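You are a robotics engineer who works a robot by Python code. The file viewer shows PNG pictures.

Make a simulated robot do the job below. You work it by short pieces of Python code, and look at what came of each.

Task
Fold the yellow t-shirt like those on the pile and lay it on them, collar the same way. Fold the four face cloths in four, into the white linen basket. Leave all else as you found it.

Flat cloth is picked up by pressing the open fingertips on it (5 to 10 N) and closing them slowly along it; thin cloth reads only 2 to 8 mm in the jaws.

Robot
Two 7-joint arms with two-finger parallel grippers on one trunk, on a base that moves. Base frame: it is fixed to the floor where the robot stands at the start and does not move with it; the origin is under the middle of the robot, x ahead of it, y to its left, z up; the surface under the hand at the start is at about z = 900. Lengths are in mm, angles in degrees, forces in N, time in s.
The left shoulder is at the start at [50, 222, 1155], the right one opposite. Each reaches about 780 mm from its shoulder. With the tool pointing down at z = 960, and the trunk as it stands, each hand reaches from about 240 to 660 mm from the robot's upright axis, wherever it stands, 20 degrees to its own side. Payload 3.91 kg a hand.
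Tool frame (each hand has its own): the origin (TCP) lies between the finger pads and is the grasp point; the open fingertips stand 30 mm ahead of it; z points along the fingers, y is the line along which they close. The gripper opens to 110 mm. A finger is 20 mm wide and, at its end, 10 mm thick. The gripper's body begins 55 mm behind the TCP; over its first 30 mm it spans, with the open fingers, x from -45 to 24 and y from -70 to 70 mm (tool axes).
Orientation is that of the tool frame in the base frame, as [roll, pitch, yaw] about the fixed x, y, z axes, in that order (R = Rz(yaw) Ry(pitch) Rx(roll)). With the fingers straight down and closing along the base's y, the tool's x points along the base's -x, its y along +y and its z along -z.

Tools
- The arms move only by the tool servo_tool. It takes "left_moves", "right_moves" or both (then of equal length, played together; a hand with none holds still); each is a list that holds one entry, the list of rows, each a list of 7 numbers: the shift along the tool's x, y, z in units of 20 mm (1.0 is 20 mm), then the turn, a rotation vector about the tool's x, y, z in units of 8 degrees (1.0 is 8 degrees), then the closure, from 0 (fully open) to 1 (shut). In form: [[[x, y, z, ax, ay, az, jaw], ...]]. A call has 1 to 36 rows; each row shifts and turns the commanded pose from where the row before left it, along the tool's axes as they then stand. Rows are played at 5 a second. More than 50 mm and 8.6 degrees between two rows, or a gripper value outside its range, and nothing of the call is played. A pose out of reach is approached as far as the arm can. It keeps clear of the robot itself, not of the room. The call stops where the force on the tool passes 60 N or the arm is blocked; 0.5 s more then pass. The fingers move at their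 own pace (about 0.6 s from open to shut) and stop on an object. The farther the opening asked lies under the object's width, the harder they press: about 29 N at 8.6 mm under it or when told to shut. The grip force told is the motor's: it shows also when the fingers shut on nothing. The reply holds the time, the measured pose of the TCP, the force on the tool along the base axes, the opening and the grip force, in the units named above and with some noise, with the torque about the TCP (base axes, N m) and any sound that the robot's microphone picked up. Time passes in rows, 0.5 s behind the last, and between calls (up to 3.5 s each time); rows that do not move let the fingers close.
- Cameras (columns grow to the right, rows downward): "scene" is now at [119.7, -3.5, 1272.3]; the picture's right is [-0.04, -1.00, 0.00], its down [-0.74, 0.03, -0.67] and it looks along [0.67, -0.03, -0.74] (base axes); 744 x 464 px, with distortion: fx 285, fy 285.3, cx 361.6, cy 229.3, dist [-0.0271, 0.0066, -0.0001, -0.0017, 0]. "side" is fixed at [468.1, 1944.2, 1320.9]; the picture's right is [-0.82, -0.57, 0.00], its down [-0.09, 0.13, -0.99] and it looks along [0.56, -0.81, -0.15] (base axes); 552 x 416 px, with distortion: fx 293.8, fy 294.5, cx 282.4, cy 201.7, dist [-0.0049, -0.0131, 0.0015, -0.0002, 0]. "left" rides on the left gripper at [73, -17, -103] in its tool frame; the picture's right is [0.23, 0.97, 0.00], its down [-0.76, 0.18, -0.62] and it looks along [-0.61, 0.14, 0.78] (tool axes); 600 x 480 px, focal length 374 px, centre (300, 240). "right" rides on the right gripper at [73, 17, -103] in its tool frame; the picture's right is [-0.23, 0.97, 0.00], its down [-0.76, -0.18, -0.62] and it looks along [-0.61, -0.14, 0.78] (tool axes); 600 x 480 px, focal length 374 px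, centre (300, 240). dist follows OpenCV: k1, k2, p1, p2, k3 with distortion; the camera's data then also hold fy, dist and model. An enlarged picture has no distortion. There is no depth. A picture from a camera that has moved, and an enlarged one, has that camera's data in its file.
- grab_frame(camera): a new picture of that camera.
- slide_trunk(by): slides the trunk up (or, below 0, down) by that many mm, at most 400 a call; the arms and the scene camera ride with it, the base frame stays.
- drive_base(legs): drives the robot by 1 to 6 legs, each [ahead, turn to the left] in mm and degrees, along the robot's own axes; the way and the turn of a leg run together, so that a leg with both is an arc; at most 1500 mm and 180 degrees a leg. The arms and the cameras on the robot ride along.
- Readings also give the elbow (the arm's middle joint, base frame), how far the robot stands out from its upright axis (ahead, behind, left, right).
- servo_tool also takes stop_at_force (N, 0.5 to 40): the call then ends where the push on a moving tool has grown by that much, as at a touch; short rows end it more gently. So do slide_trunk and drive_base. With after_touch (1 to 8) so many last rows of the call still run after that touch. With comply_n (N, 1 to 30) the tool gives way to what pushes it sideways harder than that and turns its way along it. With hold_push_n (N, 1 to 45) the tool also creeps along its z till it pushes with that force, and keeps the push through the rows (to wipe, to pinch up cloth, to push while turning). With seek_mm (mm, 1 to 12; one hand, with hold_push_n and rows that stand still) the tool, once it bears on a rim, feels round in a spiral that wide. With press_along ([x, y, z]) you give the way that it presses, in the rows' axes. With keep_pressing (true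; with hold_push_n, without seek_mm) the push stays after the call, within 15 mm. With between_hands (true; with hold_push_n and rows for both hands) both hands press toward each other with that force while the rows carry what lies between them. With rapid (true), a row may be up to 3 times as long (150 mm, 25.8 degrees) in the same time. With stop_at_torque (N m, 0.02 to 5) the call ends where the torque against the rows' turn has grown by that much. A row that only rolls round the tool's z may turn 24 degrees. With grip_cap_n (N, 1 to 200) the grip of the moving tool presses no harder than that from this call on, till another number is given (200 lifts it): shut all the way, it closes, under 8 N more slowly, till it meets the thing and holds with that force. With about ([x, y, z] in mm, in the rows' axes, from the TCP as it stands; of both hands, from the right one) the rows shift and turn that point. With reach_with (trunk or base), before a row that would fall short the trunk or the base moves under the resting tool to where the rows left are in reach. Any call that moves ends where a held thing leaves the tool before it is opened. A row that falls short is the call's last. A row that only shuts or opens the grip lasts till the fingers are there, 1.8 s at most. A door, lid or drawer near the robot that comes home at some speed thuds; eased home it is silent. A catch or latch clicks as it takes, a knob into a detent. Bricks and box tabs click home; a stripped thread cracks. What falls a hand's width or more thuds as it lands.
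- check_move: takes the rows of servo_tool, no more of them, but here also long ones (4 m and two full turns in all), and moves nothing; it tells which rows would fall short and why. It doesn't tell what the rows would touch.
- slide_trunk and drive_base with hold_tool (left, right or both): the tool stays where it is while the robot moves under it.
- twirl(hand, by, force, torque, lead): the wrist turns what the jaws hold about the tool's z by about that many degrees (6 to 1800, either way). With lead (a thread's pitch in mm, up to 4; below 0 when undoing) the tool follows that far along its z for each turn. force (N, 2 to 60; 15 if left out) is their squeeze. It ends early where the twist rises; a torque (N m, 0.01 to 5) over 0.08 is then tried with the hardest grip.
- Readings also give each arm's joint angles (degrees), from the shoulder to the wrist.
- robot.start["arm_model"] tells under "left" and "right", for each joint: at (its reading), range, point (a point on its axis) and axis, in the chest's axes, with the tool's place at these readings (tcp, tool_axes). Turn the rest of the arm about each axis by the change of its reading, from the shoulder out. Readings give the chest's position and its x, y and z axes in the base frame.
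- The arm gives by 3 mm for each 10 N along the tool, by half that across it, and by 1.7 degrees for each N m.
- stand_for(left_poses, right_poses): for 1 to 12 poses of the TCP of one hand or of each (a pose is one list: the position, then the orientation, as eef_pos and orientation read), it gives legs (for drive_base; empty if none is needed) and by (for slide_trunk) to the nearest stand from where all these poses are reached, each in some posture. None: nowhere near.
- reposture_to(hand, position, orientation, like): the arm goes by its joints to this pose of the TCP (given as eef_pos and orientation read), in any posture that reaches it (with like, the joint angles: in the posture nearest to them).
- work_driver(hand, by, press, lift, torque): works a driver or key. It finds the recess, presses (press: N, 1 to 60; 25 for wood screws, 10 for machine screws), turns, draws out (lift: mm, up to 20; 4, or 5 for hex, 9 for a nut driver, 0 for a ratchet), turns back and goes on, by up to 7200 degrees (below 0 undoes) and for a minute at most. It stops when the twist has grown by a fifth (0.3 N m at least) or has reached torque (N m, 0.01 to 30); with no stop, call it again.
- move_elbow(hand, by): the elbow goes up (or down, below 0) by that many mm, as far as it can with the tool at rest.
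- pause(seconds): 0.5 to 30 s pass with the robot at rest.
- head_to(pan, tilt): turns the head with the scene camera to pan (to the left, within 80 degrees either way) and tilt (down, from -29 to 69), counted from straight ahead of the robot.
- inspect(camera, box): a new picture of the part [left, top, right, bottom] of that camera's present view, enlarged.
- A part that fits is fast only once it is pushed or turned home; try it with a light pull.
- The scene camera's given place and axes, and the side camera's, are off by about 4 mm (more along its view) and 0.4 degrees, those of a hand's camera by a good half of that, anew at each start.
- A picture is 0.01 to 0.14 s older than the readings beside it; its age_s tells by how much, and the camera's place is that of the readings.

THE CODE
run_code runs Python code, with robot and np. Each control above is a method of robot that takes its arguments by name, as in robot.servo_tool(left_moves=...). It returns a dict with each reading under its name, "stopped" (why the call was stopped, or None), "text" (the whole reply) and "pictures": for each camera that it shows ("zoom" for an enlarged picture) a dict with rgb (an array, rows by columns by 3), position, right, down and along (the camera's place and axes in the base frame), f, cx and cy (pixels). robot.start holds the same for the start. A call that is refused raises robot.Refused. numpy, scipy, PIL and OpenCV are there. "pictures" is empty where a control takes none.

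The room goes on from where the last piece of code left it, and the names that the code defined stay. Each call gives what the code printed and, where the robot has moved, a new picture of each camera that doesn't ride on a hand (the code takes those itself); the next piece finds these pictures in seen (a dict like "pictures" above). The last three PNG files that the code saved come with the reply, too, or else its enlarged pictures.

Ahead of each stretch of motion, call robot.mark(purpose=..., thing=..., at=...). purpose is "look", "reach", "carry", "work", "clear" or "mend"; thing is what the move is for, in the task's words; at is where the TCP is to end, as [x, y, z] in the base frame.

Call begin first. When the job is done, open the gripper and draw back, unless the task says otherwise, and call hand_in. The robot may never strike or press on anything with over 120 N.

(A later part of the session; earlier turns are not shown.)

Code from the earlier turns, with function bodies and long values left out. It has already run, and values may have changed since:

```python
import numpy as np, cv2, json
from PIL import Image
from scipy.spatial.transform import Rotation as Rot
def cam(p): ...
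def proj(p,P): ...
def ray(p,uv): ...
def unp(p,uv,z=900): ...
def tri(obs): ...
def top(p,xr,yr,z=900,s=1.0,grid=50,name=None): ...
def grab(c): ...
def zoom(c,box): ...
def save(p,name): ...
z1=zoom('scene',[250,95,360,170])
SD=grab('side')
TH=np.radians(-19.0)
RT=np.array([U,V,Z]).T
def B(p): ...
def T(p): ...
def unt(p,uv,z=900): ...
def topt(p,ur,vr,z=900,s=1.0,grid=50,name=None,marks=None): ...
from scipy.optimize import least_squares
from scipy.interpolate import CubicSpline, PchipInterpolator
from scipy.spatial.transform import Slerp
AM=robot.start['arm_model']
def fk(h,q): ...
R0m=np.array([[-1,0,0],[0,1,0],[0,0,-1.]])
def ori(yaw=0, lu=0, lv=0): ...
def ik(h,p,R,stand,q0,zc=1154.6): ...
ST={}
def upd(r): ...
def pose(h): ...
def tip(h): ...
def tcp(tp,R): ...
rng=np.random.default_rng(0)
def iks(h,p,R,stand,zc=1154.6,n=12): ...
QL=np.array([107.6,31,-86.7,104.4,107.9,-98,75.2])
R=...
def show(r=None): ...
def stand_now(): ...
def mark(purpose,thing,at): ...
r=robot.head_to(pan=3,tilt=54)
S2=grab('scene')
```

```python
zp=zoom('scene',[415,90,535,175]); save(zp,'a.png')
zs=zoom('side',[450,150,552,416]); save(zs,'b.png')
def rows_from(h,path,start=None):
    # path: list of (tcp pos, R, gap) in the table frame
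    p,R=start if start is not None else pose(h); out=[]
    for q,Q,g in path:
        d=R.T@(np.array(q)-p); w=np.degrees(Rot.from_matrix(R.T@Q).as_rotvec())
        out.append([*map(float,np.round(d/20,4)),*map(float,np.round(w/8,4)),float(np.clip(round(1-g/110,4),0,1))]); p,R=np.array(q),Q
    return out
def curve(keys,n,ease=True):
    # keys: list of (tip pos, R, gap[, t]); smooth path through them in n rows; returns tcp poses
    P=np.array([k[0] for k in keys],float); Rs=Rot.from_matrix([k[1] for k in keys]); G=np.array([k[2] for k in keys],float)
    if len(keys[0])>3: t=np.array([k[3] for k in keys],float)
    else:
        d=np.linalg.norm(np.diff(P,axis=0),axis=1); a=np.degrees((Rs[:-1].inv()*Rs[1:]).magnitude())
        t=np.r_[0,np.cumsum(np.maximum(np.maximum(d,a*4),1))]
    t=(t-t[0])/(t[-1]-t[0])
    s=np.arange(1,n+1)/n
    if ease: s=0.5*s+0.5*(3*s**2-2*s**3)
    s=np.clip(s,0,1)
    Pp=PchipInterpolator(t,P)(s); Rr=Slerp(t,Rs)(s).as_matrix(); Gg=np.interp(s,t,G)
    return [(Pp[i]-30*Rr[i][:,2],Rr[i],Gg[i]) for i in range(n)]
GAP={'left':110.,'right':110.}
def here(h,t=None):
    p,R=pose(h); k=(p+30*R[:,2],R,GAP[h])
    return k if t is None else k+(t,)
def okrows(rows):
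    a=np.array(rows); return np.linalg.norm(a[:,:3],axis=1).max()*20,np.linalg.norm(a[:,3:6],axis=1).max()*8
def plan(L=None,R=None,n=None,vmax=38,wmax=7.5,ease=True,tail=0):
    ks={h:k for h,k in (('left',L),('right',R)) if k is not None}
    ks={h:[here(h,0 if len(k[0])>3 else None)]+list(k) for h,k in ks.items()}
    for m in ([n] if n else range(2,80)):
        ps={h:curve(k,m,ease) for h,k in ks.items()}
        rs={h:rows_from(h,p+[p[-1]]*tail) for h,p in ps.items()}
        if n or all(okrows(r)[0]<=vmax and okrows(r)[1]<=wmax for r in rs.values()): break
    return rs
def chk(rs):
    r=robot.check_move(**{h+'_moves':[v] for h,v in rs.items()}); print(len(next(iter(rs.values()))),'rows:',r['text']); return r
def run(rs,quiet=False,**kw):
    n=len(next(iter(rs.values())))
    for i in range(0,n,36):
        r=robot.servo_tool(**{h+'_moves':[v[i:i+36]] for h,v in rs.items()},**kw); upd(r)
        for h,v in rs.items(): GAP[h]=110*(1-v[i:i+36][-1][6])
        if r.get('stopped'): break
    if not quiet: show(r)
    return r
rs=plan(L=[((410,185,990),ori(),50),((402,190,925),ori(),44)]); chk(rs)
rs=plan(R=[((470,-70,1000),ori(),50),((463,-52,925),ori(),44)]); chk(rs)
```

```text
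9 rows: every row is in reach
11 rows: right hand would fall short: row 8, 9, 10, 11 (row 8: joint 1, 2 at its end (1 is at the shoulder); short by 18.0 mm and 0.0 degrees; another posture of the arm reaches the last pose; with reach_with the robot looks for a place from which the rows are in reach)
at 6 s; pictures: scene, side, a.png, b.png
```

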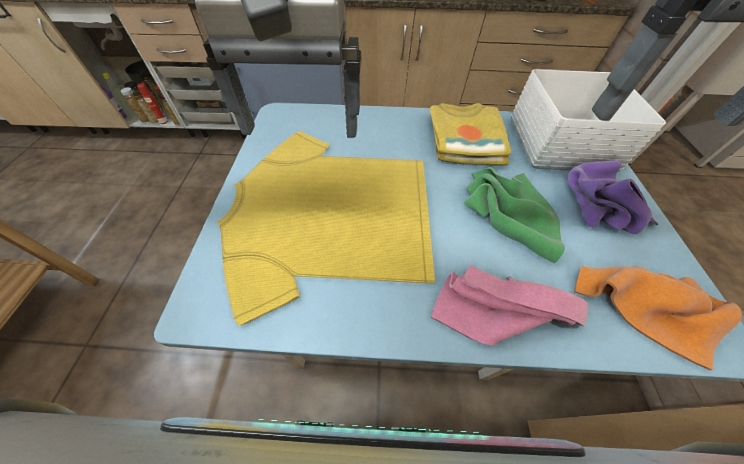

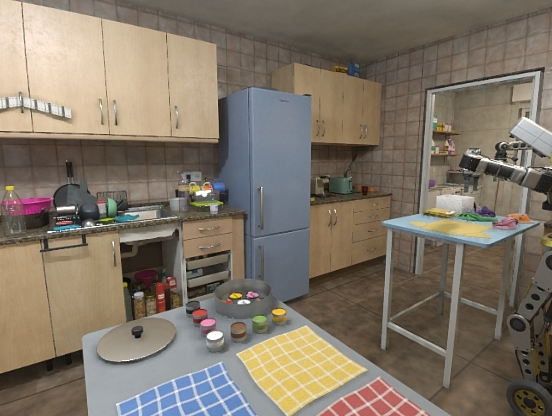

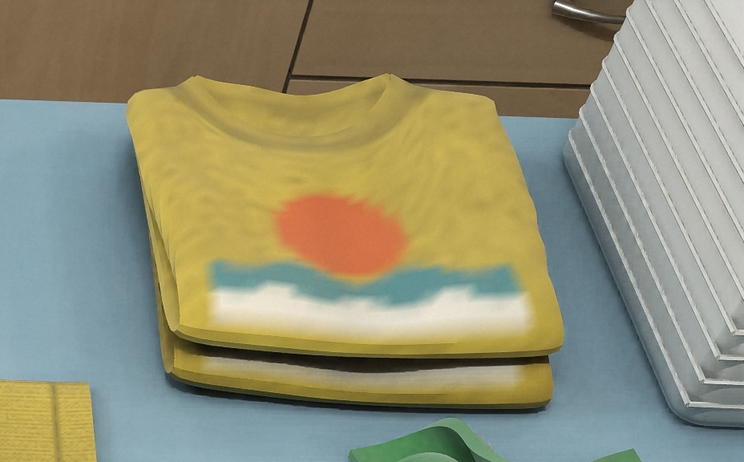

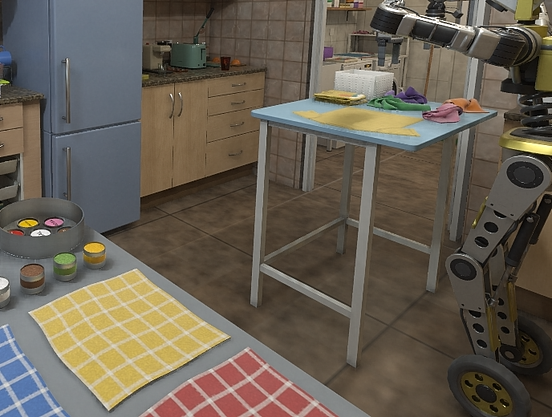

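```python
def atv(p,uv,v):
    C,D=ray(p,[uv]); C=C@RT; D=D[0]@RT; return np.round(C+D*(v-C[1])/D[1])
for px in [(503,135),(450,265),(448,385)]:
    print([atv(zs,px,v) for v in (22,120,200)])
print('table corner',atv(zs,(424,140),330), atv(zs,(497,112),-555))
# pile corners: z1 (first stand) and zp (this stand)
for a,b in [((229,335),(178,332)),((595,255),(563,343)),((126,160),(129,96)),((470,85),(494,100)),((245,383),(172,373)),((609,311),(552,397))]:
    X,e=tri([(z1,a),(zp,b)]); print(T(X),e)
```

```text
[array([183.,  22., 908.]), array([164., 120., 929.]), array([149., 200., 946.])]
[array([279.,  22., 388.]), array([255., 120., 434.]), array([236., 200., 472.])]
[array([239.,  22., -87.]), array([217., 120., -17.]), array([200., 200.,  40.])]
table corner [311. 330. 914.] [ 322. -555.  885.]
[ 751.9 -120.   930.2] [0.3, 0.3]
[ 759.5 -279.2  925.1] [0.2, 0.2]
[ 927.9 -117.3  929.8] [1.4, 1.4]
[ 912.9 -280.5  941.1] [0.4, 0.4]
[ 754.  -122.6  907.3] [0.1, 0.1]
[ 752.8 -282.1  902. ] [0.3, 0.3]
at 6 s; pictures: none, as the robot has not moved
```

```python
def eul(R): return [float(x) for x in Rot.from_matrix(RT@R).as_euler('xyz',degrees=True)]
def repost(h,tp,R,like=None):
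    kw={} if like is None else {'like':[float(x) for x in like]}
    r=robot.reposture_to(hand=h,position=[float(x) for x in B(tcp(tp,R))],orientation=eul(R),**kw); show(r); return r
mark('reach','yellow t-shirt, near sleeve',(405,188,952))
run(plan(L=[((412,182,990),ori(),50),((405,188,922),ori(),44)]))
q,e,a=ik('right',tcp((463,-52,1010),ori()),ori(),stand_now(),(100,28,-105,114,-85,78,-96),ST['chest position'][2]); print(np.round(q),e)
mark('reach','yellow t-shirt, near hem corner',(463,-50,952))
repost('right',(463,-52,1010),ori(),q)
run(plan(R=[((463,-50,950),ori(),50),((463,-50,922),ori(),44)],n=6))
L1=grab('left');R1=grab('right'); save(L1,'l.png'); save(R1,'r.png')
```

```text
left tip [404.9 188.2 921.5] z [-0. -0. -1.] y [ 0.  1. -0.] gap 44.0 F [-0.7 -1.   0.1] q [  84   54 -104  138   74  -80   87]
right tip [ 500.6 -258.5 1173.9] z [-0. -0. -1.] y [ 0.  1. -0.] gap 110.0 F [ 0.4 -1.1  0.5] q [ -21  130   37  109  -53   87 -142]
stand (128.2, 22.4, np.float64(-0.2)) chest z 1219.6 t 8.3
[ 104.   31. -102.  121.  -82.   80.  -91.] 0.0011359493092046443
Traceback (most recent call last):
  File "code11", line 10, in <module>
    repost('right',(463,-52,1010),ori(),q)
    ~~~~~~^^^^^^^^^^^^^^^^^^^^^^^^^^^^^^^^
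  File "code11", line 5, in repost
    r=robot.reposture_to(hand=h,position=[float(x) for x in B(tcp(tp,R))],orientation=eul(R),**kw); show(r); return r
Refused: it found no way there; nothing moved
at 8 s; pictures: scene, side
```

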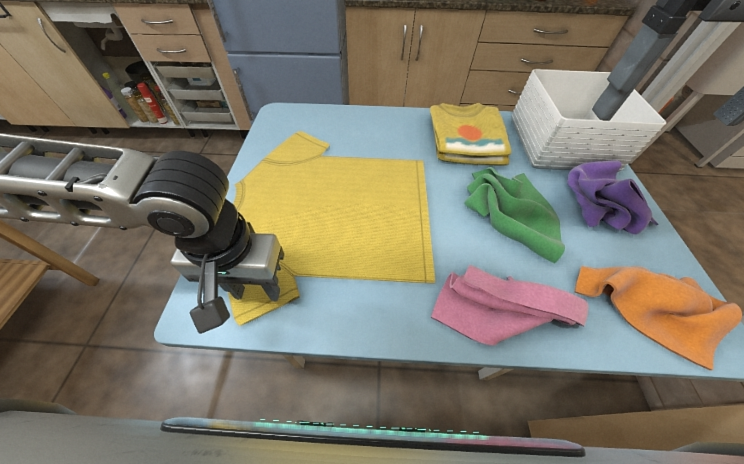

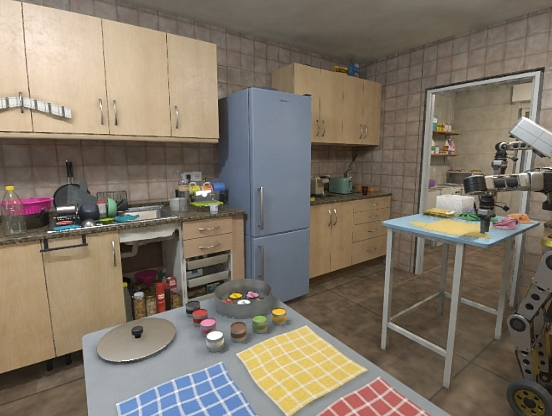

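```python
qs=np.array(ST['right_joint angles']); zc=ST['chest position'][2]
def dev(h,qa,qb):
    P=np.array([fk(h,qa+(qb-qa)*s)[0] for s in np.linspace(0,1,30)])
    a,b=P[0],P[-1]; t=np.clip((P-a)@(b-a)/((b-a)@(b-a)),0,1)
    return round(np.linalg.norm(P-(a+t[:,None]*(b-a)),axis=1).max()), round(min(a[2],b[2])-P[:,2].min())
for tp in [(463,-52,1010),(463,-52,1100),(463,-200,1050),(420,-300,1100)]:
    print(tp)
    sols=iks('right',tcp(tp,ori()),ori(),stand_now(),zc,n=40)
    sols=sorted(sols,key=lambda q:dev('right',qs,q)[0])
    for q in sols[:6]: print('  ',q,dev('right',qs,q),np.round(fk('right',q)[2][3]))
```

```text
(463, -52, 1010)
   [ 137.   13. -137.  121.  -55.   46. -106.] (92, 0) [ 261. -276.  204.]
   [ 116.   27. -114.  121.  -76.   69.  -94.] (106, 0) [ 299. -341.  112.]
   [ 112.   29. -110.  121.  -78.   73.  -93.] (111, 0) [ 302. -350.   95.]
   [ 98.  31. -96. 121. -85.  85. -91.] (126, 0) [ 313. -358.   35.]
   [ 71.  28. -68. 121. -98. 109. -91.] (155, 16) [ 309. -346.  -81.]
   [ 91.  32. -89. 121.  92. -91.  90.] (183, 0) [ 313. -363.    5.]
(463, -52, 1100)
   [ 149.   16. -133.  118.  -40.   58. -117.] (71, 1) [ 211. -290.  242.]
   [ 126.   29. -107.  118.  -62.   78.  -99.] (88, 0) [ 272. -350.  154.]
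   [107.  31. -87. 118. -72.  93. -93.] (99, 8) [ 304. -358.   79.]
   [ 99.  30. -79. 118. -76. 100. -91.] (105, 16) [ 314. -354.   46.]
   [ 158.    7. -143.  118.  -24.   51. -131.] (105, 6) [ 176. -247.  269.]
   [ 159.    5. -144.  118.  -22.   50. -133.] (113, 7) [ 172. -236.  272.]
(463, -200, 1050)
   [ -63.  119.   71.  129.  -77.   86. -115.] (7, 0) [ 196. -473.   67.]
   [ -48.  123.   53.  129.  -73.   77. -118.] (9, 0) [ 189. -463.  108.]
   [ -46.  124.   51.  129.  -72.   76. -118.] (9, 0) [ 188. -460.  115.]
   [ -45.  124.   50.  129.  -72.   75. -118.] (9, 0) [ 186. -460.  118.]
   [ 146.   48. -144.  129.  -66.   66. -122.] (108, 4) [ 180. -436.  163.]
   [ 114.   62. -106.  129.  -78.   87. -115.] (125, 1) [ 195. -476.   59.]
(420, -300, 1100)
   [ -52.   96.   73.  131.  -73.  104. -132.] (17, 0) [  93. -516.   26.]
   [  64.   81.  -38.  131.  -76.  112. -130.] (73, 0) [ 110. -514.  -12.]
   [  64.   81.  -38.  131.  -76.  112. -130.] (73, 0) [ 110. -514.  -12.]
   [  64.   81.  -39.  131.  -76.  112. -130.] (74, 0) [ 110. -514.  -12.]
   [  79.   83.  -55.  131.  -75.  109. -130.] (81, 0) [ 104. -516.    1.]
   [ 102.   84.  -79.  131.  -74.  106. -131.] (91, 2) [  99. -516.   14.]
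at 8 s; pictures: none, as the robot has not moved
```

```python
done=False
for tp,like in [((463,-52,1010),(128,20,-128,121,-65,57,-99)),((463,-52,1060),(126,27,-112,120,-63,72,-98)),((463,-52,1100),(126,29,-107,118,-62,78,-99)),((463,-52,1010),None),((463,-130,1100),(120,42,-105,124,-70,85,-105))]:
    try:
        repost('right',tp,ori(),like); done=True; print(tp,like); break
    except robot.Refused as e: print(tp,like,e)
```

```text
(463, -52, 1010) (128, 20, -128, 121, -65, 57, -99) it found no way there; nothing moved
(463, -52, 1060) (126, 27, -112, 120, -63, 72, -98) it found no way there; nothing moved
(463, -52, 1100) (126, 29, -107, 118, -62, 78, -99) it found no way there; nothing moved
left tip [404.8 188.  921.8] z [-0. -0. -1.] y [ 0.  1. -0.] gap 44.0 F [-0.3  0.1  1.1] q [  85   53 -106  138   73  -79   87]
right tip [ 463.4  -52.6 1009.8] z [-0.  0. -1.] y [-0.  1.  0.] gap 110.0 F [ 0.1 -0.4  0.5] q [ 91  31 -90 121 -89  90 -90]
stand (128.2, 22.4, np.float64(-0.2)) chest z 1222.9 t 12.6
(463, -52, 1010) None
at 13 s; pictures: scene, side
```

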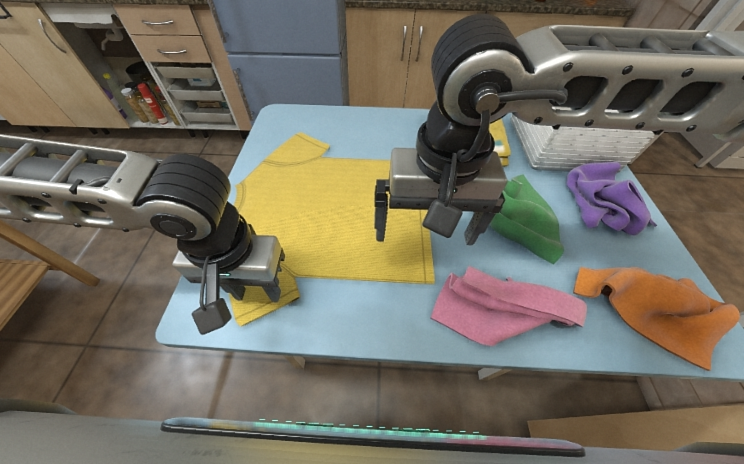

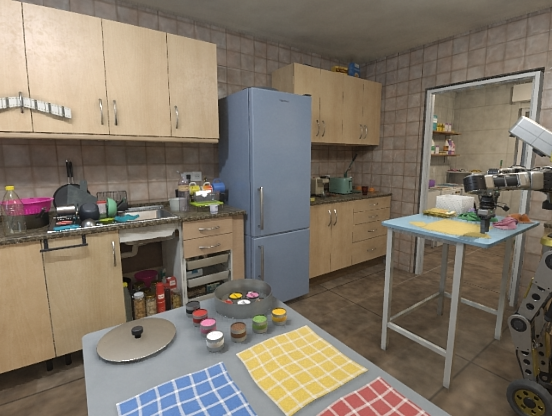

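```python
run(plan(R=[((463,-50,955),ori(),55),((463,-50,922),ori(),44)],n=6))
L1=grab('left');R1=grab('right'); save(L1,'l.png'); save(R1,'r.png')
a=topt(L1,(350,550),(100,300),z=905,s=2.5,grid=25,marks=[(405,188-27),(405,188+27)])
b=topt(R1,(400,600),(-150,50),z=905,s=2.5,grid=25,marks=[(463,-50-27),(463,-50+27)])
Image.fromarray(np.hstack([a,b])).save('top.png')
```

```text
left tip [404.9 188.1 922. ] z [-0. -0. -1.] y [ 0.  1. -0.] gap 44.0 F [-0.1  0.7  0.5] q [  86   53 -105  139   74  -80   87]
right tip [462.9 -49.3 921.7] z [-0. -0. -1.] y [-0.  1. -0.] gap 44.0 F [-0.4 -0.4  0.3] q [  84   30  -99  119 -100   82  -90]
stand (128.2, 22.4, np.float64(-0.2)) chest z 1216.8 t 14.3
at 14 s; pictures: scene, side, l.png, r.png, top.png
```

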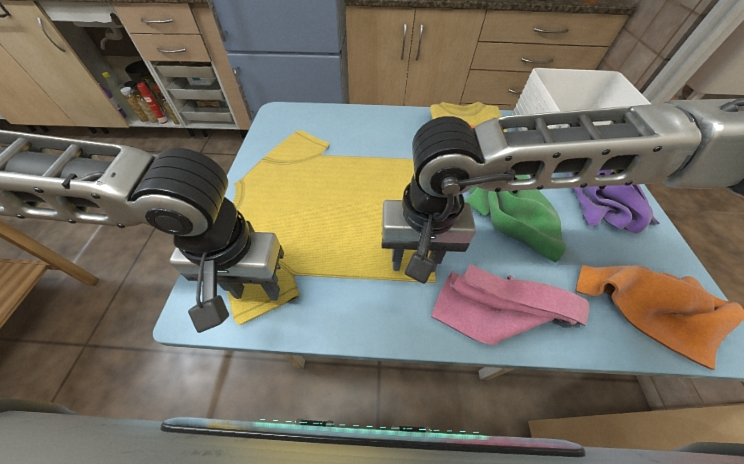

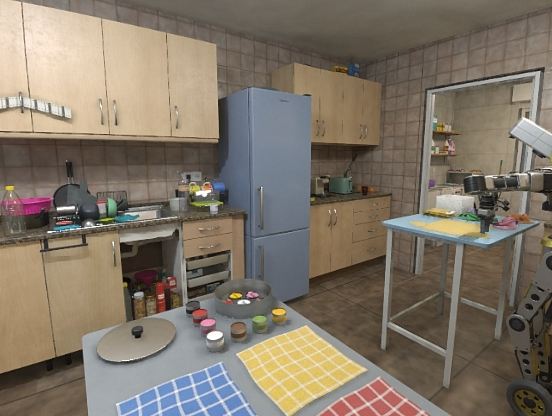

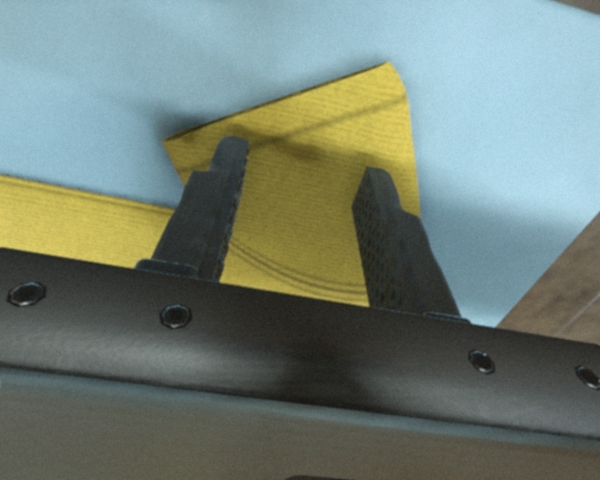

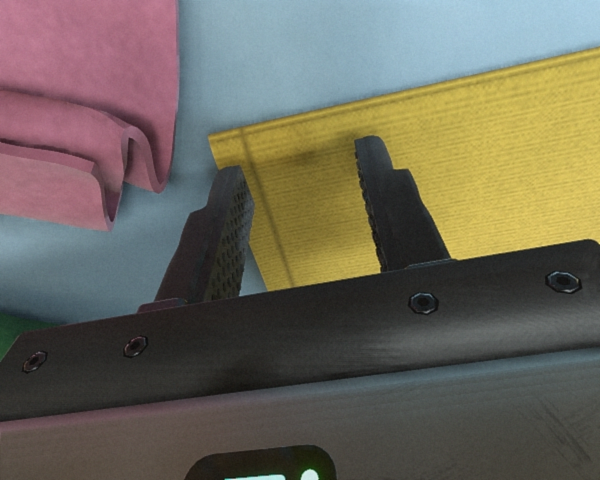

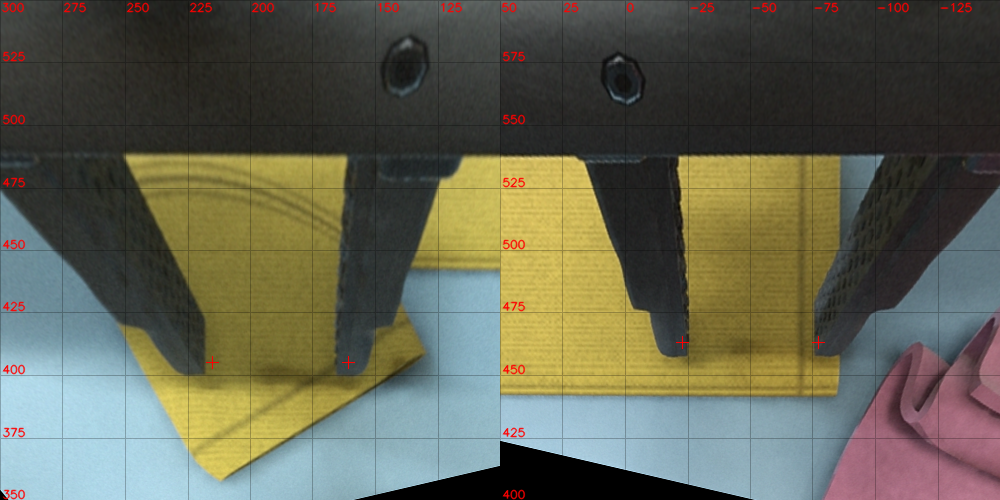

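```python
run(plan(L=[((398,188,911),ori(),44)],R=[((455,-50,911),ori(),44)],n=2),quiet=True)
def still(h,n,g=None):
    g=GAP[h] if g is None else g
    return [[0,0,0,0,0,0,float(round(1-g/110,4))]]*n
r=run({'left':still('left',6),'right':still('right',6)},hold_push_n=7)
print(r['text'])
L1=grab('left');R1=grab('right'); save(L1,'l.png'); save(R1,'r.png')
```

```text
left tip [397.8 187.7 902.3] z [ 0. -0. -1.] y [ 0.  1. -0.] gap 44.0 F [-0.2  0.8  7.3] q [  82   53 -107  138   70  -78   88]
right tip [454.8 -50.  902.4] z [ 0.  0. -1.] y [-0.  1.  0.] gap 44.0 F [-1.3 -1.3  6. ] q [  82   30 -101  120 -104   80  -89]
stand (128.2, 22.4, np.float64(-0.2)) chest z 1217.0 t 16.5
time_s: 16.5
left_eef_pos: [437.2, 48.0, 932.3]
left_orientation: [-179.9, 0.1, 160.9]
left_ft_force: [0.1, 0.8, 7.3]
left_mean force: [-0.46, 0.1, 1.87]
left_ft_torque: [0.19, -0.27, 0.18]
left_finger_gap: 44.0
left_finger_force: 0.1
left_joint angles: [82.5, 52.9, -106.9, 138.5, 69.5, -78.5, 88.4]
left_elbow: [504.0, 322.0, 1186.0]
right_eef_pos: [413.7, -195.4, 932.4]
right_orientation: [179.8, 0.1, 161.0]
right_ft_force: [-1.6, -0.8, 6.0]
right_mean force: [-0.98, -0.89, 1.75]
right_ft_torque: [-0.06, -0.23, -0.01]
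right_finger_gap: 44.0
right_finger_force: 0.5
right_joint angles: [81.5, 30.1, -100.8, 119.5, -104.1, 80.5, -88.9]
right_elbow: [308.0, -460.0, 1174.0]
left joints allow a turn about the tool's z of: [270.0, -90.0]
right joints allow a turn about the tool's z of: [270.0, -80.0]
trunk travel left (down, up): [-462.0, 21.0]
robot x, y, heading: [128.5, -20.6, -19.2]
stands out: [380.0, 290.0, 510.0, 420.0]
chest position: [127.3, -21.7, 1217.0]
chest axes: [[0.9446, -0.3283, 0.0006], [0.3283, 0.9446, 0.0], [-0.0006, 0.0002, 1.0]]
head pan, tilt: [3.1, 53.9]
at 17 s; pictures: scene, side, l.png, r.png
```

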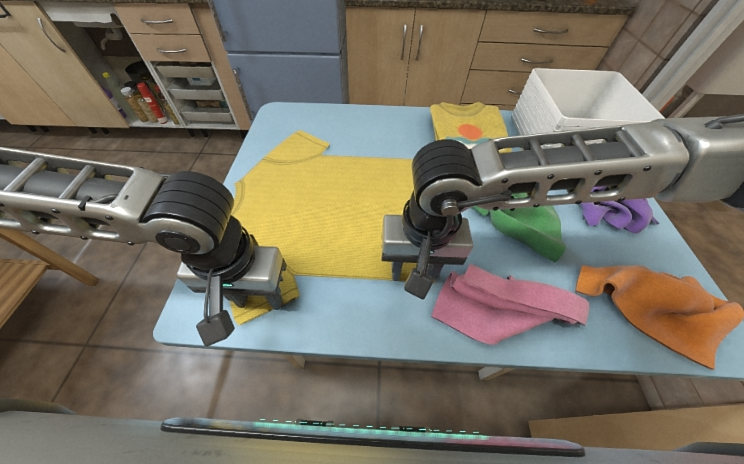

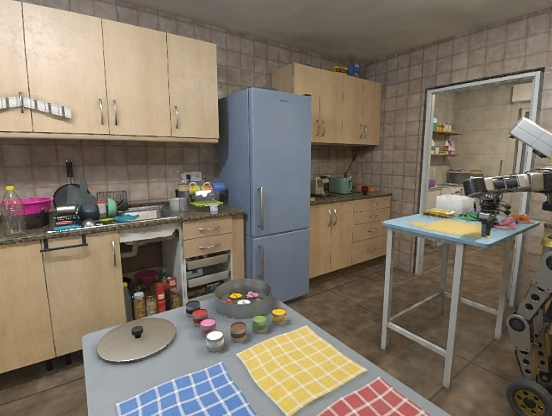

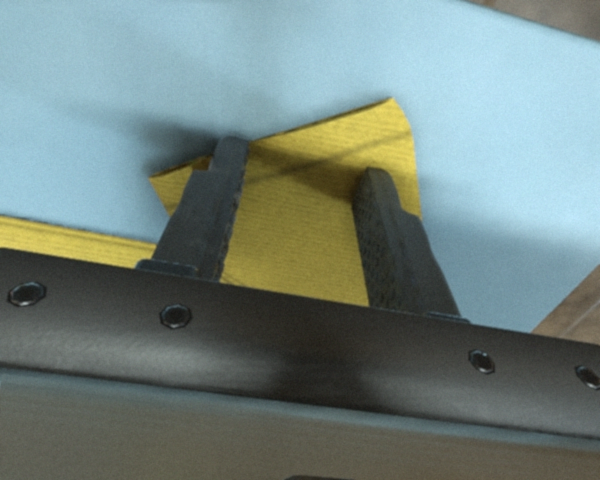

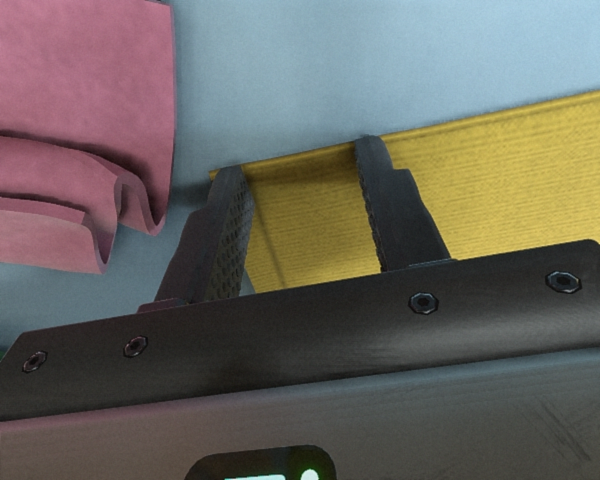

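```python
def closing(h,n=8,shift=(0,0,0),tail=2,head=0):
    p,R=pose(h); d=R.T@np.array(shift,float)/n/20; d[2]=0; g0=GAP[h]
    rows=still(h,head)
    for i in range(1,n+1):
        rows.append([float(d[0]),float(d[1]),0,0,0,0,float(round(1-g0*(1-i/n)/110,4))])
    return rows+[[0,0,0,0,0,0,1.0]]*tail
mark('work','yellow t-shirt, pinch near side',(455,-32,932))
r=run({'left':closing('left'),'right':closing('right',shift=(0,18,0))},hold_push_n=7)
print(ST['left_finger_force'],ST['right_finger_force'])
def hands(name='h.png'):
    global L1,R1
    L1=grab('left');R1=grab('right'); Image.fromarray(np.hstack([L1['rgb'],R1['rgb']])).save(name)
hands()
```

```text
left tip [397.8 187.5 902.4] z [ 0.  0. -1.] y [-0.  1.  0.] gap 3.8 F [-0.3 -0.6  7.1] q [  82   53 -107  138   70  -79   89]
right tip [456.  -32.8 902.4] z [ 0.    0.01 -1.  ] y [0.   1.   0.01] gap 3.2 F [-1.1 -2.7  7.2] q [  81   27 -100  117 -104   81  -87]
stand (128.2, 22.4, np.float64(-0.2)) chest z 1216.8 t 18.7
29.1 28.9
at 19 s; pictures: scene, side, h.png
```

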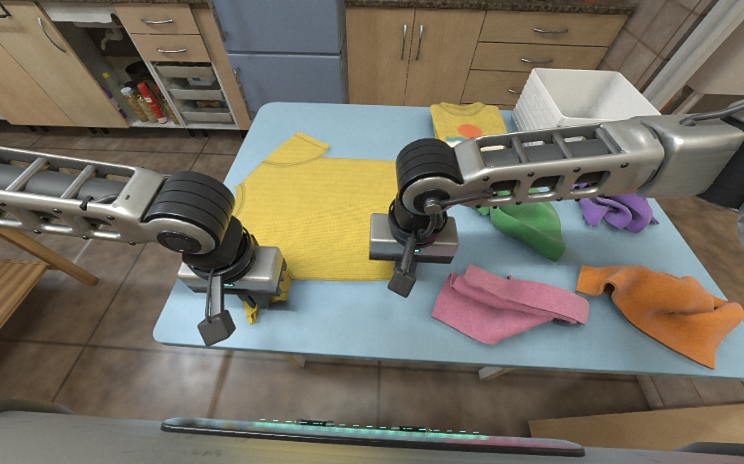

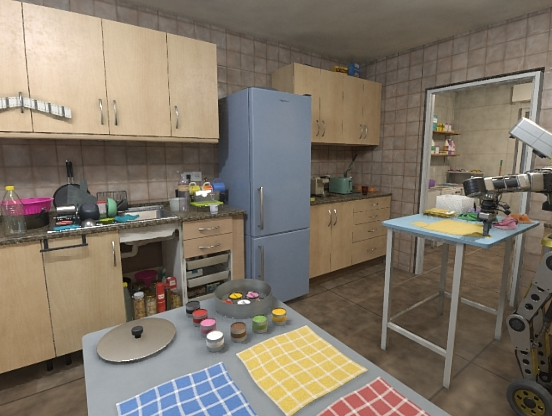

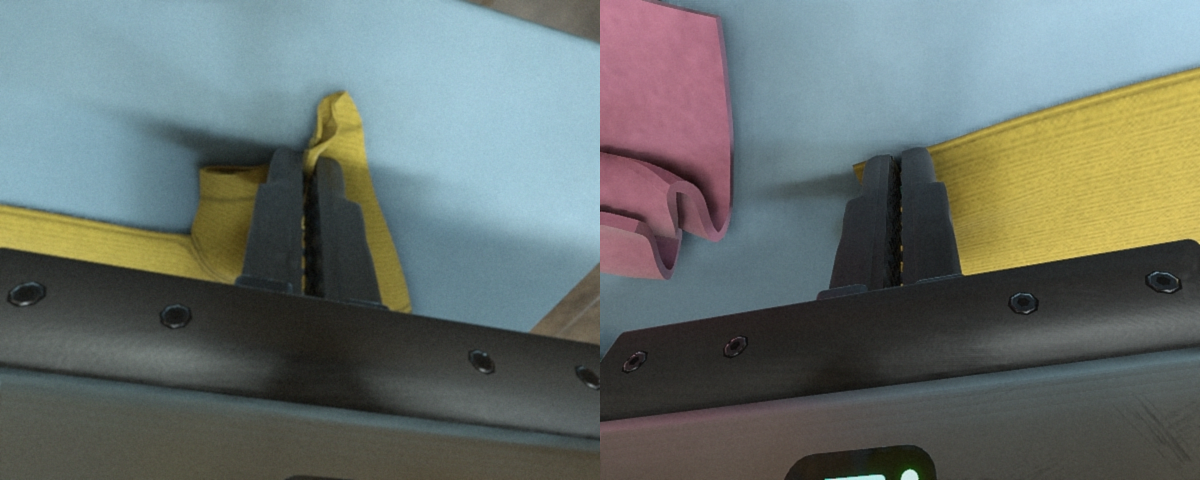

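```python
def arc(h,end,hgt,R1,n,g=0,mid=None):
    p0=tip(h).astype(float); _,Ra=pose(h); end=np.array(end,float)
    sl=Slerp([0,1],Rot.from_matrix([Ra,R1])); out=[]
    for i in range(1,n+1):
        s=i/n; s=0.5*s+0.5*(3*s*s-2*s**3); a=np.pi*s
        w=0.6*(1-np.cos(a))/2+0.4*s
        p=p0+(end-p0)*w; p[2]+=hgt*np.sin(a)
        R=sl(s).as_matrix(); out.append((p-30*R[:,2],R,g))
    return rows_from(h,out)
rs={'left':arc('left',(612,188,932),80,ori(0,-25),16),'right':arc('right',(558,-33,922),36,ori(0,-42),16)}
print([okrows(v) for v in rs.values()]); c=chk(rs)
```

```text
[(np.float64(23.908603054130953), np.float64(1.954479408947559)), (np.float64(12.47598156459042), np.float64(3.2865255088010494))]
16 rows: every row is in reach
at 19 s; pictures: scene, side
```

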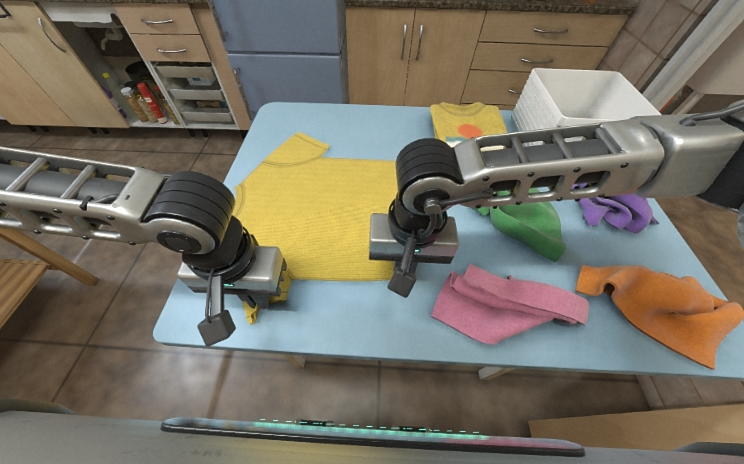

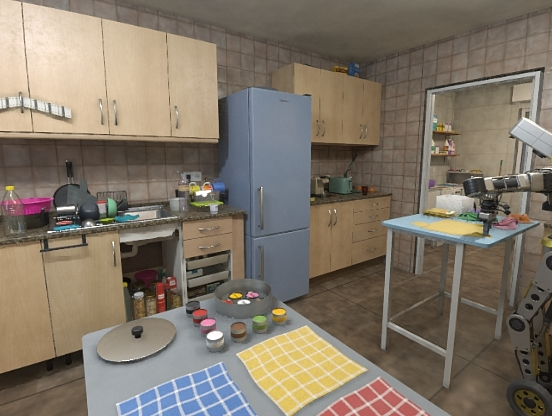

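```python
mark('work','yellow t-shirt, fold near side in',(578,-33,944))
r=run(rs)
hands()
def sc(ur=(330,900),vr=(-150,350),z=903,s=1.6,name='top.png',marks=None,grid=50):
    global SC
    SC=grab('scene'); return topt(SC,ur,vr,z=z,s=s,name=name,marks=marks,grid=grid)
z=zoom('scene',[200,110,480,330]); save(z,'a.png')
sc()
```

```text
left tip [611.4 188.5 929. ] z [-0.42  0.   -0.91] y [0. 1. 0.] gap 3.8 F [-0.3 -0.1  0.5] q [ 84  21 -98  56 105 -99  34]
right tip [557.1 -32.7 919.5] z [-0.67  0.   -0.75] y [-0.  1.  0.] gap 3.2 F [ 1.5 -0.6  0.3] q [  77    0  -94   36  -70  111 -142]
stand (128.2, 22.4, np.float64(-0.2)) chest z 1219.5 t 22.3
at 22 s; pictures: scene, side, h.png, a.png, top.png
```

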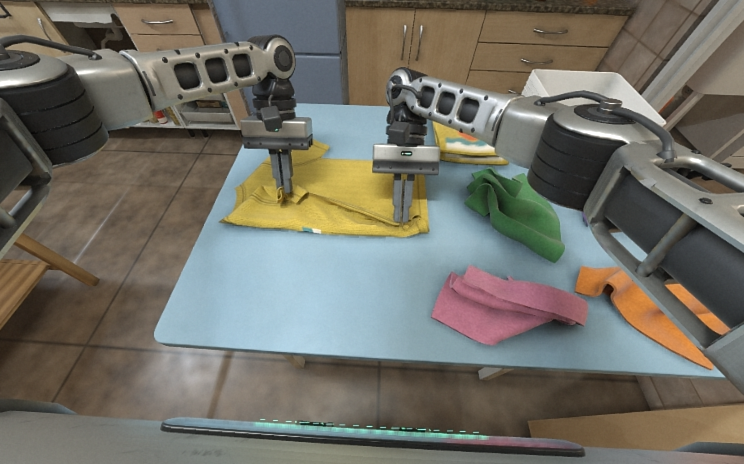

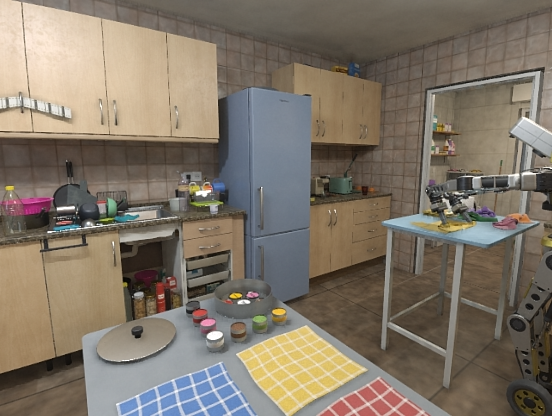

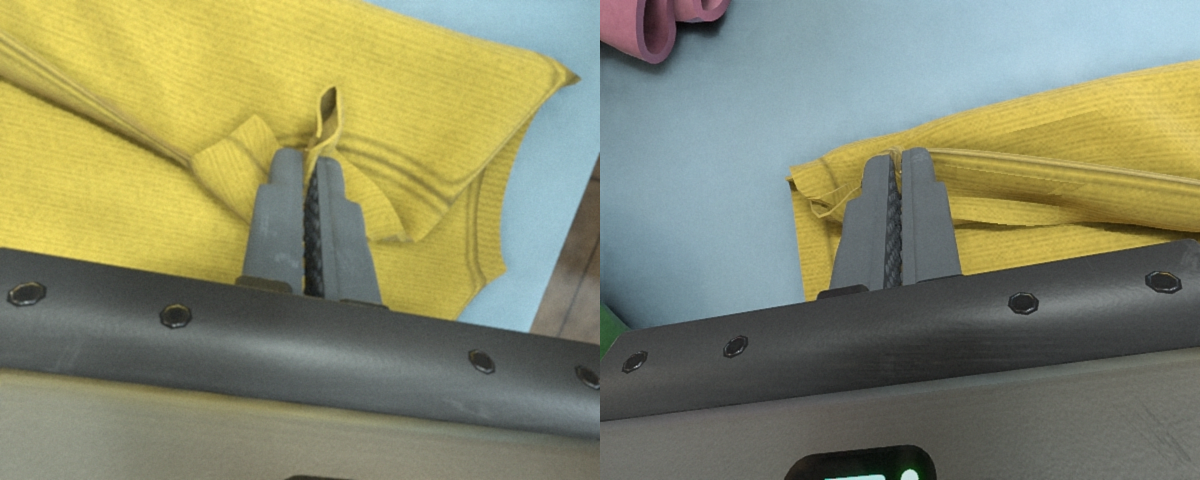

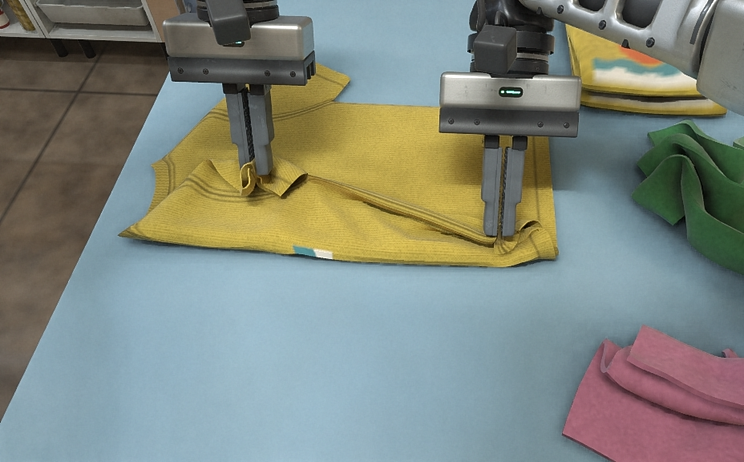

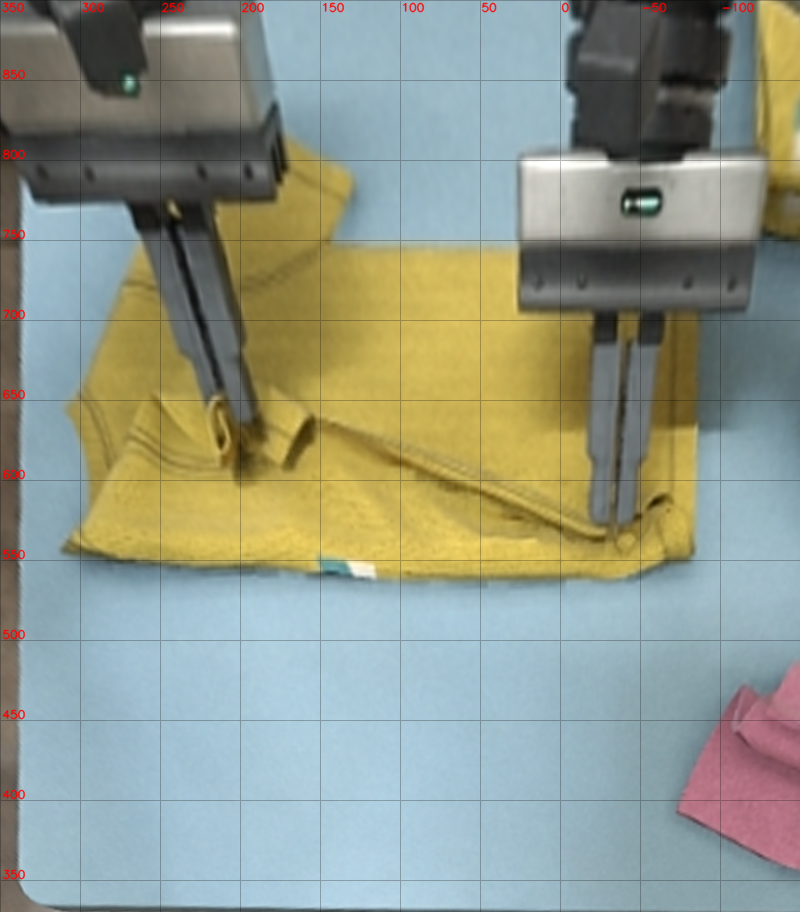

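```python
mark('mend','yellow t-shirt, lay near side back',(452,-33,934))
rs={'left':arc('left',(395,188,905),95,ori(),14),'right':arc('right',(451,-33,905),46,ori(),14)}
r=run(rs)
hands()
sc()
```

```text
left tip [395.5 187.4 905.3] z [-0. -0. -1.] y [-0.  1. -0.] gap 3.5 F [ 0.1 -0.3  0.9] q [  82   53 -107  139   70  -79   89]
right tip [451.1 -32.8 906. ] z [-0.01  0.   -1.  ] y [0. 1. 0.] gap 3.2 F [-0.8 -1.4  0.1] q [  82   26 -102  118 -102   80  -87]
stand (128.2, 22.4, np.float64(-0.2)) chest z 1219.6 t 25.7
at 26 s; pictures: scene, side, h.png, top.png
```

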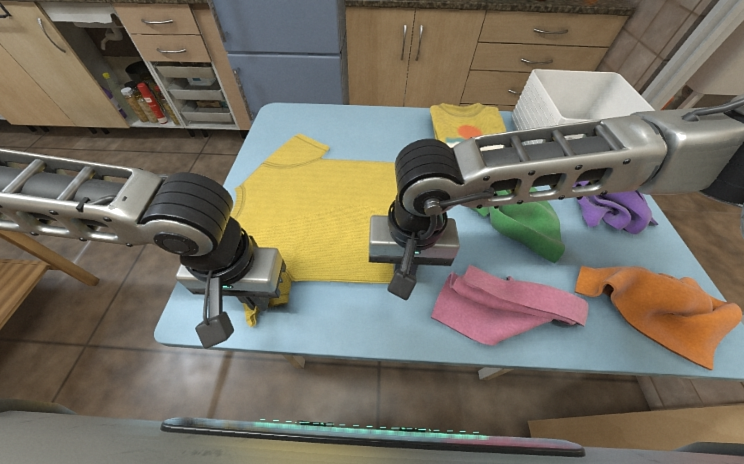

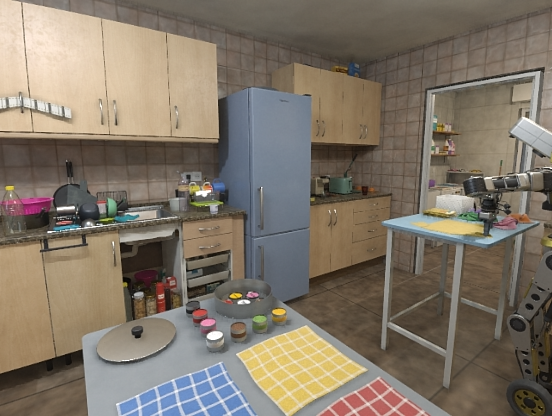

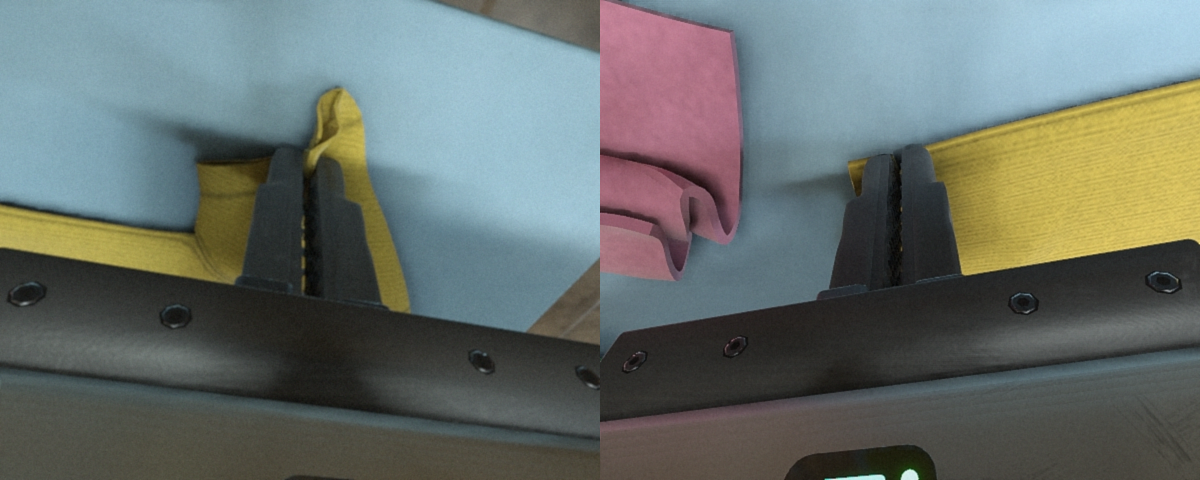

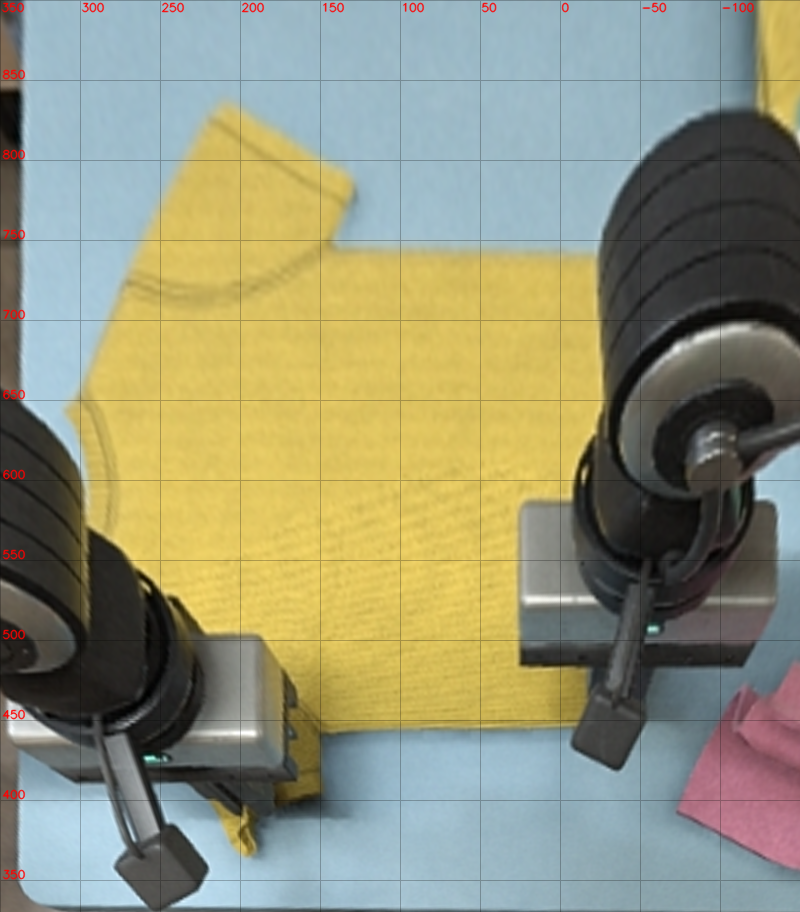

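```python
def opening(h,g1,n=6,shift=(0,0,0),head=2):
    p,R=pose(h); d=R.T@np.array(shift,float)/n/20; d[2]=0; g0=max(GAP[h],ST[h+'_finger_gap'])
    rows=still(h,head)
    for i in range(1,n+1):
        rows.append([float(d[0]),float(d[1]),0,0,0,0,float(round(1-(g0+(g1-g0)*i/n)/110,4))])
    return rows
r=run({'left':opening('left',44),'right':opening('right',44,shift=(0,-18,0))},hold_push_n=4)
hands('h0.png')
rs=plan(L=[((395,188,925),ori(-5),44),((392,190,935),ori(-50),36),((388,192,922),ori(-90),28)],R=[((451,-51,925),ori(-5),44),((455,-60,935),ori(-50),36),((461,-68,922),ori(-90),28)])
c=chk(rs)
```

```text
left tip [395.3 187.3 902.4] z [-0. -0. -1.] y [-0.  1. -0.] gap 44.0 F [-0.2 -0.2  3.8] q [  82   53 -107  139   69  -78   89]
right tip [451.  -50.4 902.7] z [-0.  0. -1.] y [-0.01  1.    0.  ] gap 43.8 F [-0.7  1.2  3.1] q [  82   30 -102  120 -104   79  -89]
stand (128.2, 22.4, np.float64(-0.2)) chest z 1219.6 t 27.7
16 rows: every row is in reach
at 28 s; pictures: scene, side, h0.png
```

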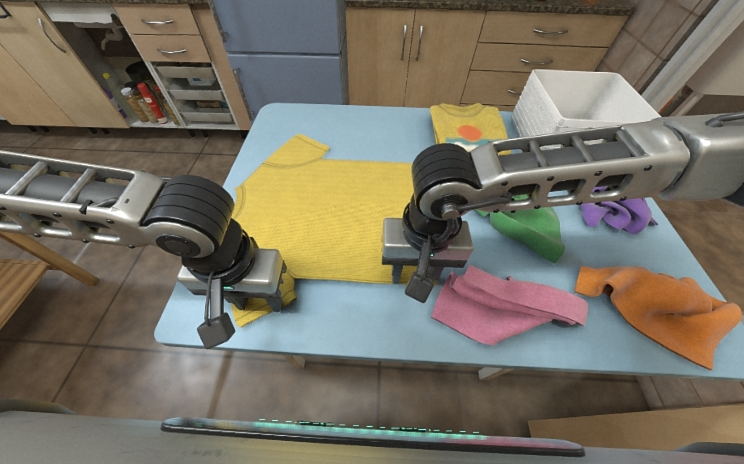

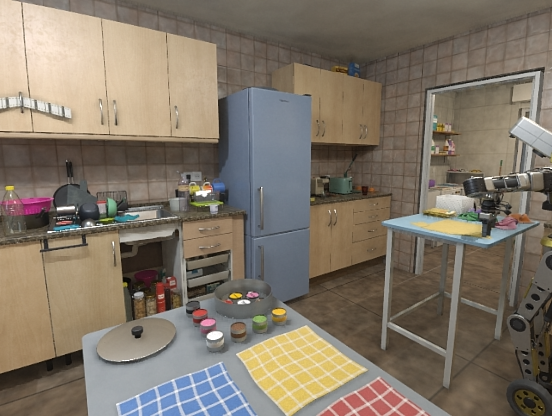

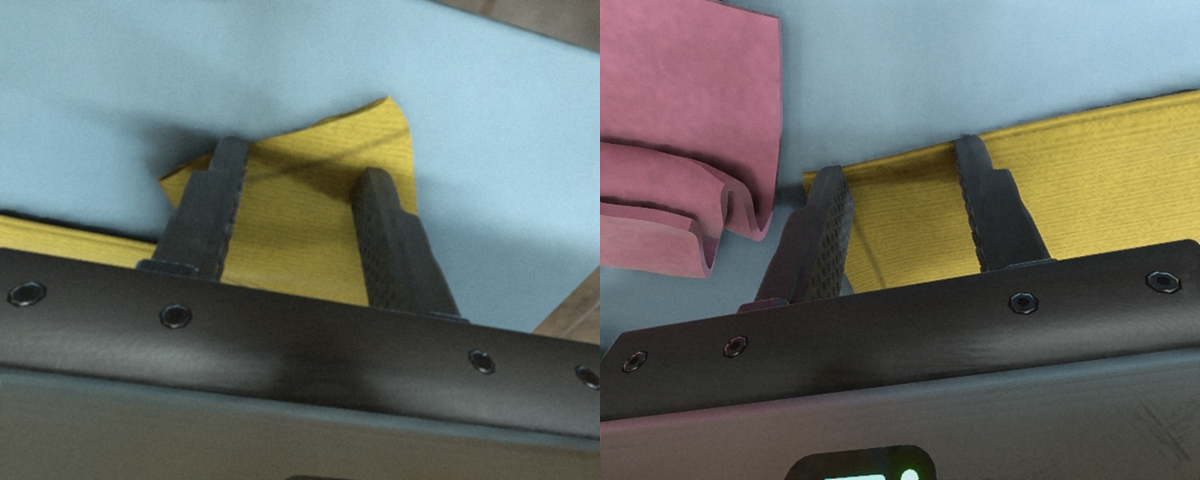

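```python
print('hem',unt(R1,[(204,173),(450,119),(590,92)],902.5))
print('sleeve',unt(L1,[(160,181),(260,142),(387,97),(412,135)],902.5))
mark('reach','yellow t-shirt, near sleeve and hem corner',(461,-68,952))
rs=plan(L=[((395,188,925),ori(-5),44),((393,190,935),ori(-50),36),((392,194,918),ori(-90),28)],R=[((451,-51,925),ori(-5),44),((455,-60,935),ori(-50),36),((462,-70,918),ori(-90),28)])
r=run(rs)
hands()
def htop(z=902.5,half=90,s=2.8,name='top.png',hs=('left','right')):
    ims=[]
    for h in hs:
        p=L1 if h=='left' else R1
        t=tip(h); _,R=pose(h); g=ST[h+'_finger_gap']
        u0,v0=round(t[0]),round(t[1])
        im=topt(p,(u0-half,u0+half),(v0-half,v0+half),z=z,s=s,grid=25)
        for sg in (-1,1):
            c=[t+R[:,0]*a+R[:,1]*sg*(g/2+b) for a,b in ((-10,0),(10,0),(10,10),(-10,10))]
            cv2.polylines(im,[np.array([[(v0+half-x[1])*s,(u0+half-x[0])*s] for x in c]).round().astype(np.int32)],True,(255,0,0),1)
        ims.append(im)
    hh=min(i.shape[0] for i in ims)
    Image.fromarray(np.hstack([i[:hh] for i in ims])).save(name)
htop()
```

```text
hem [[438.9 -87.1 902.5]
 [438.2   8.3 902.5]
 [439.1  55.7 902.5]]
sleeve [[408.5 133.2 902.5]
 [382.7 169.7 902.5]
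 [356.1 210.2 902.5]
 [367.  224.3 902.5]]
left tip [392.3 194.1 917.1] z [ 0.  0. -1.] y [ 1. -0. -0.] gap 29.8 F [0.1 0.  0.7] q [  90   54 -112  141   72  -77   -1]
right tip [462.2 -70.  916.9] z [-0.01 -0.01 -1.  ] y [ 1.   -0.01 -0.01] gap 27.2 F [-0.4 -1.5 -0.3] q [  79   34  -96  120 -103   85   -2]
stand (128.2, 22.4, np.float64(-0.2)) chest z 1219.4 t 31.5
at 32 s; pictures: scene, side, h.png, top.png
```

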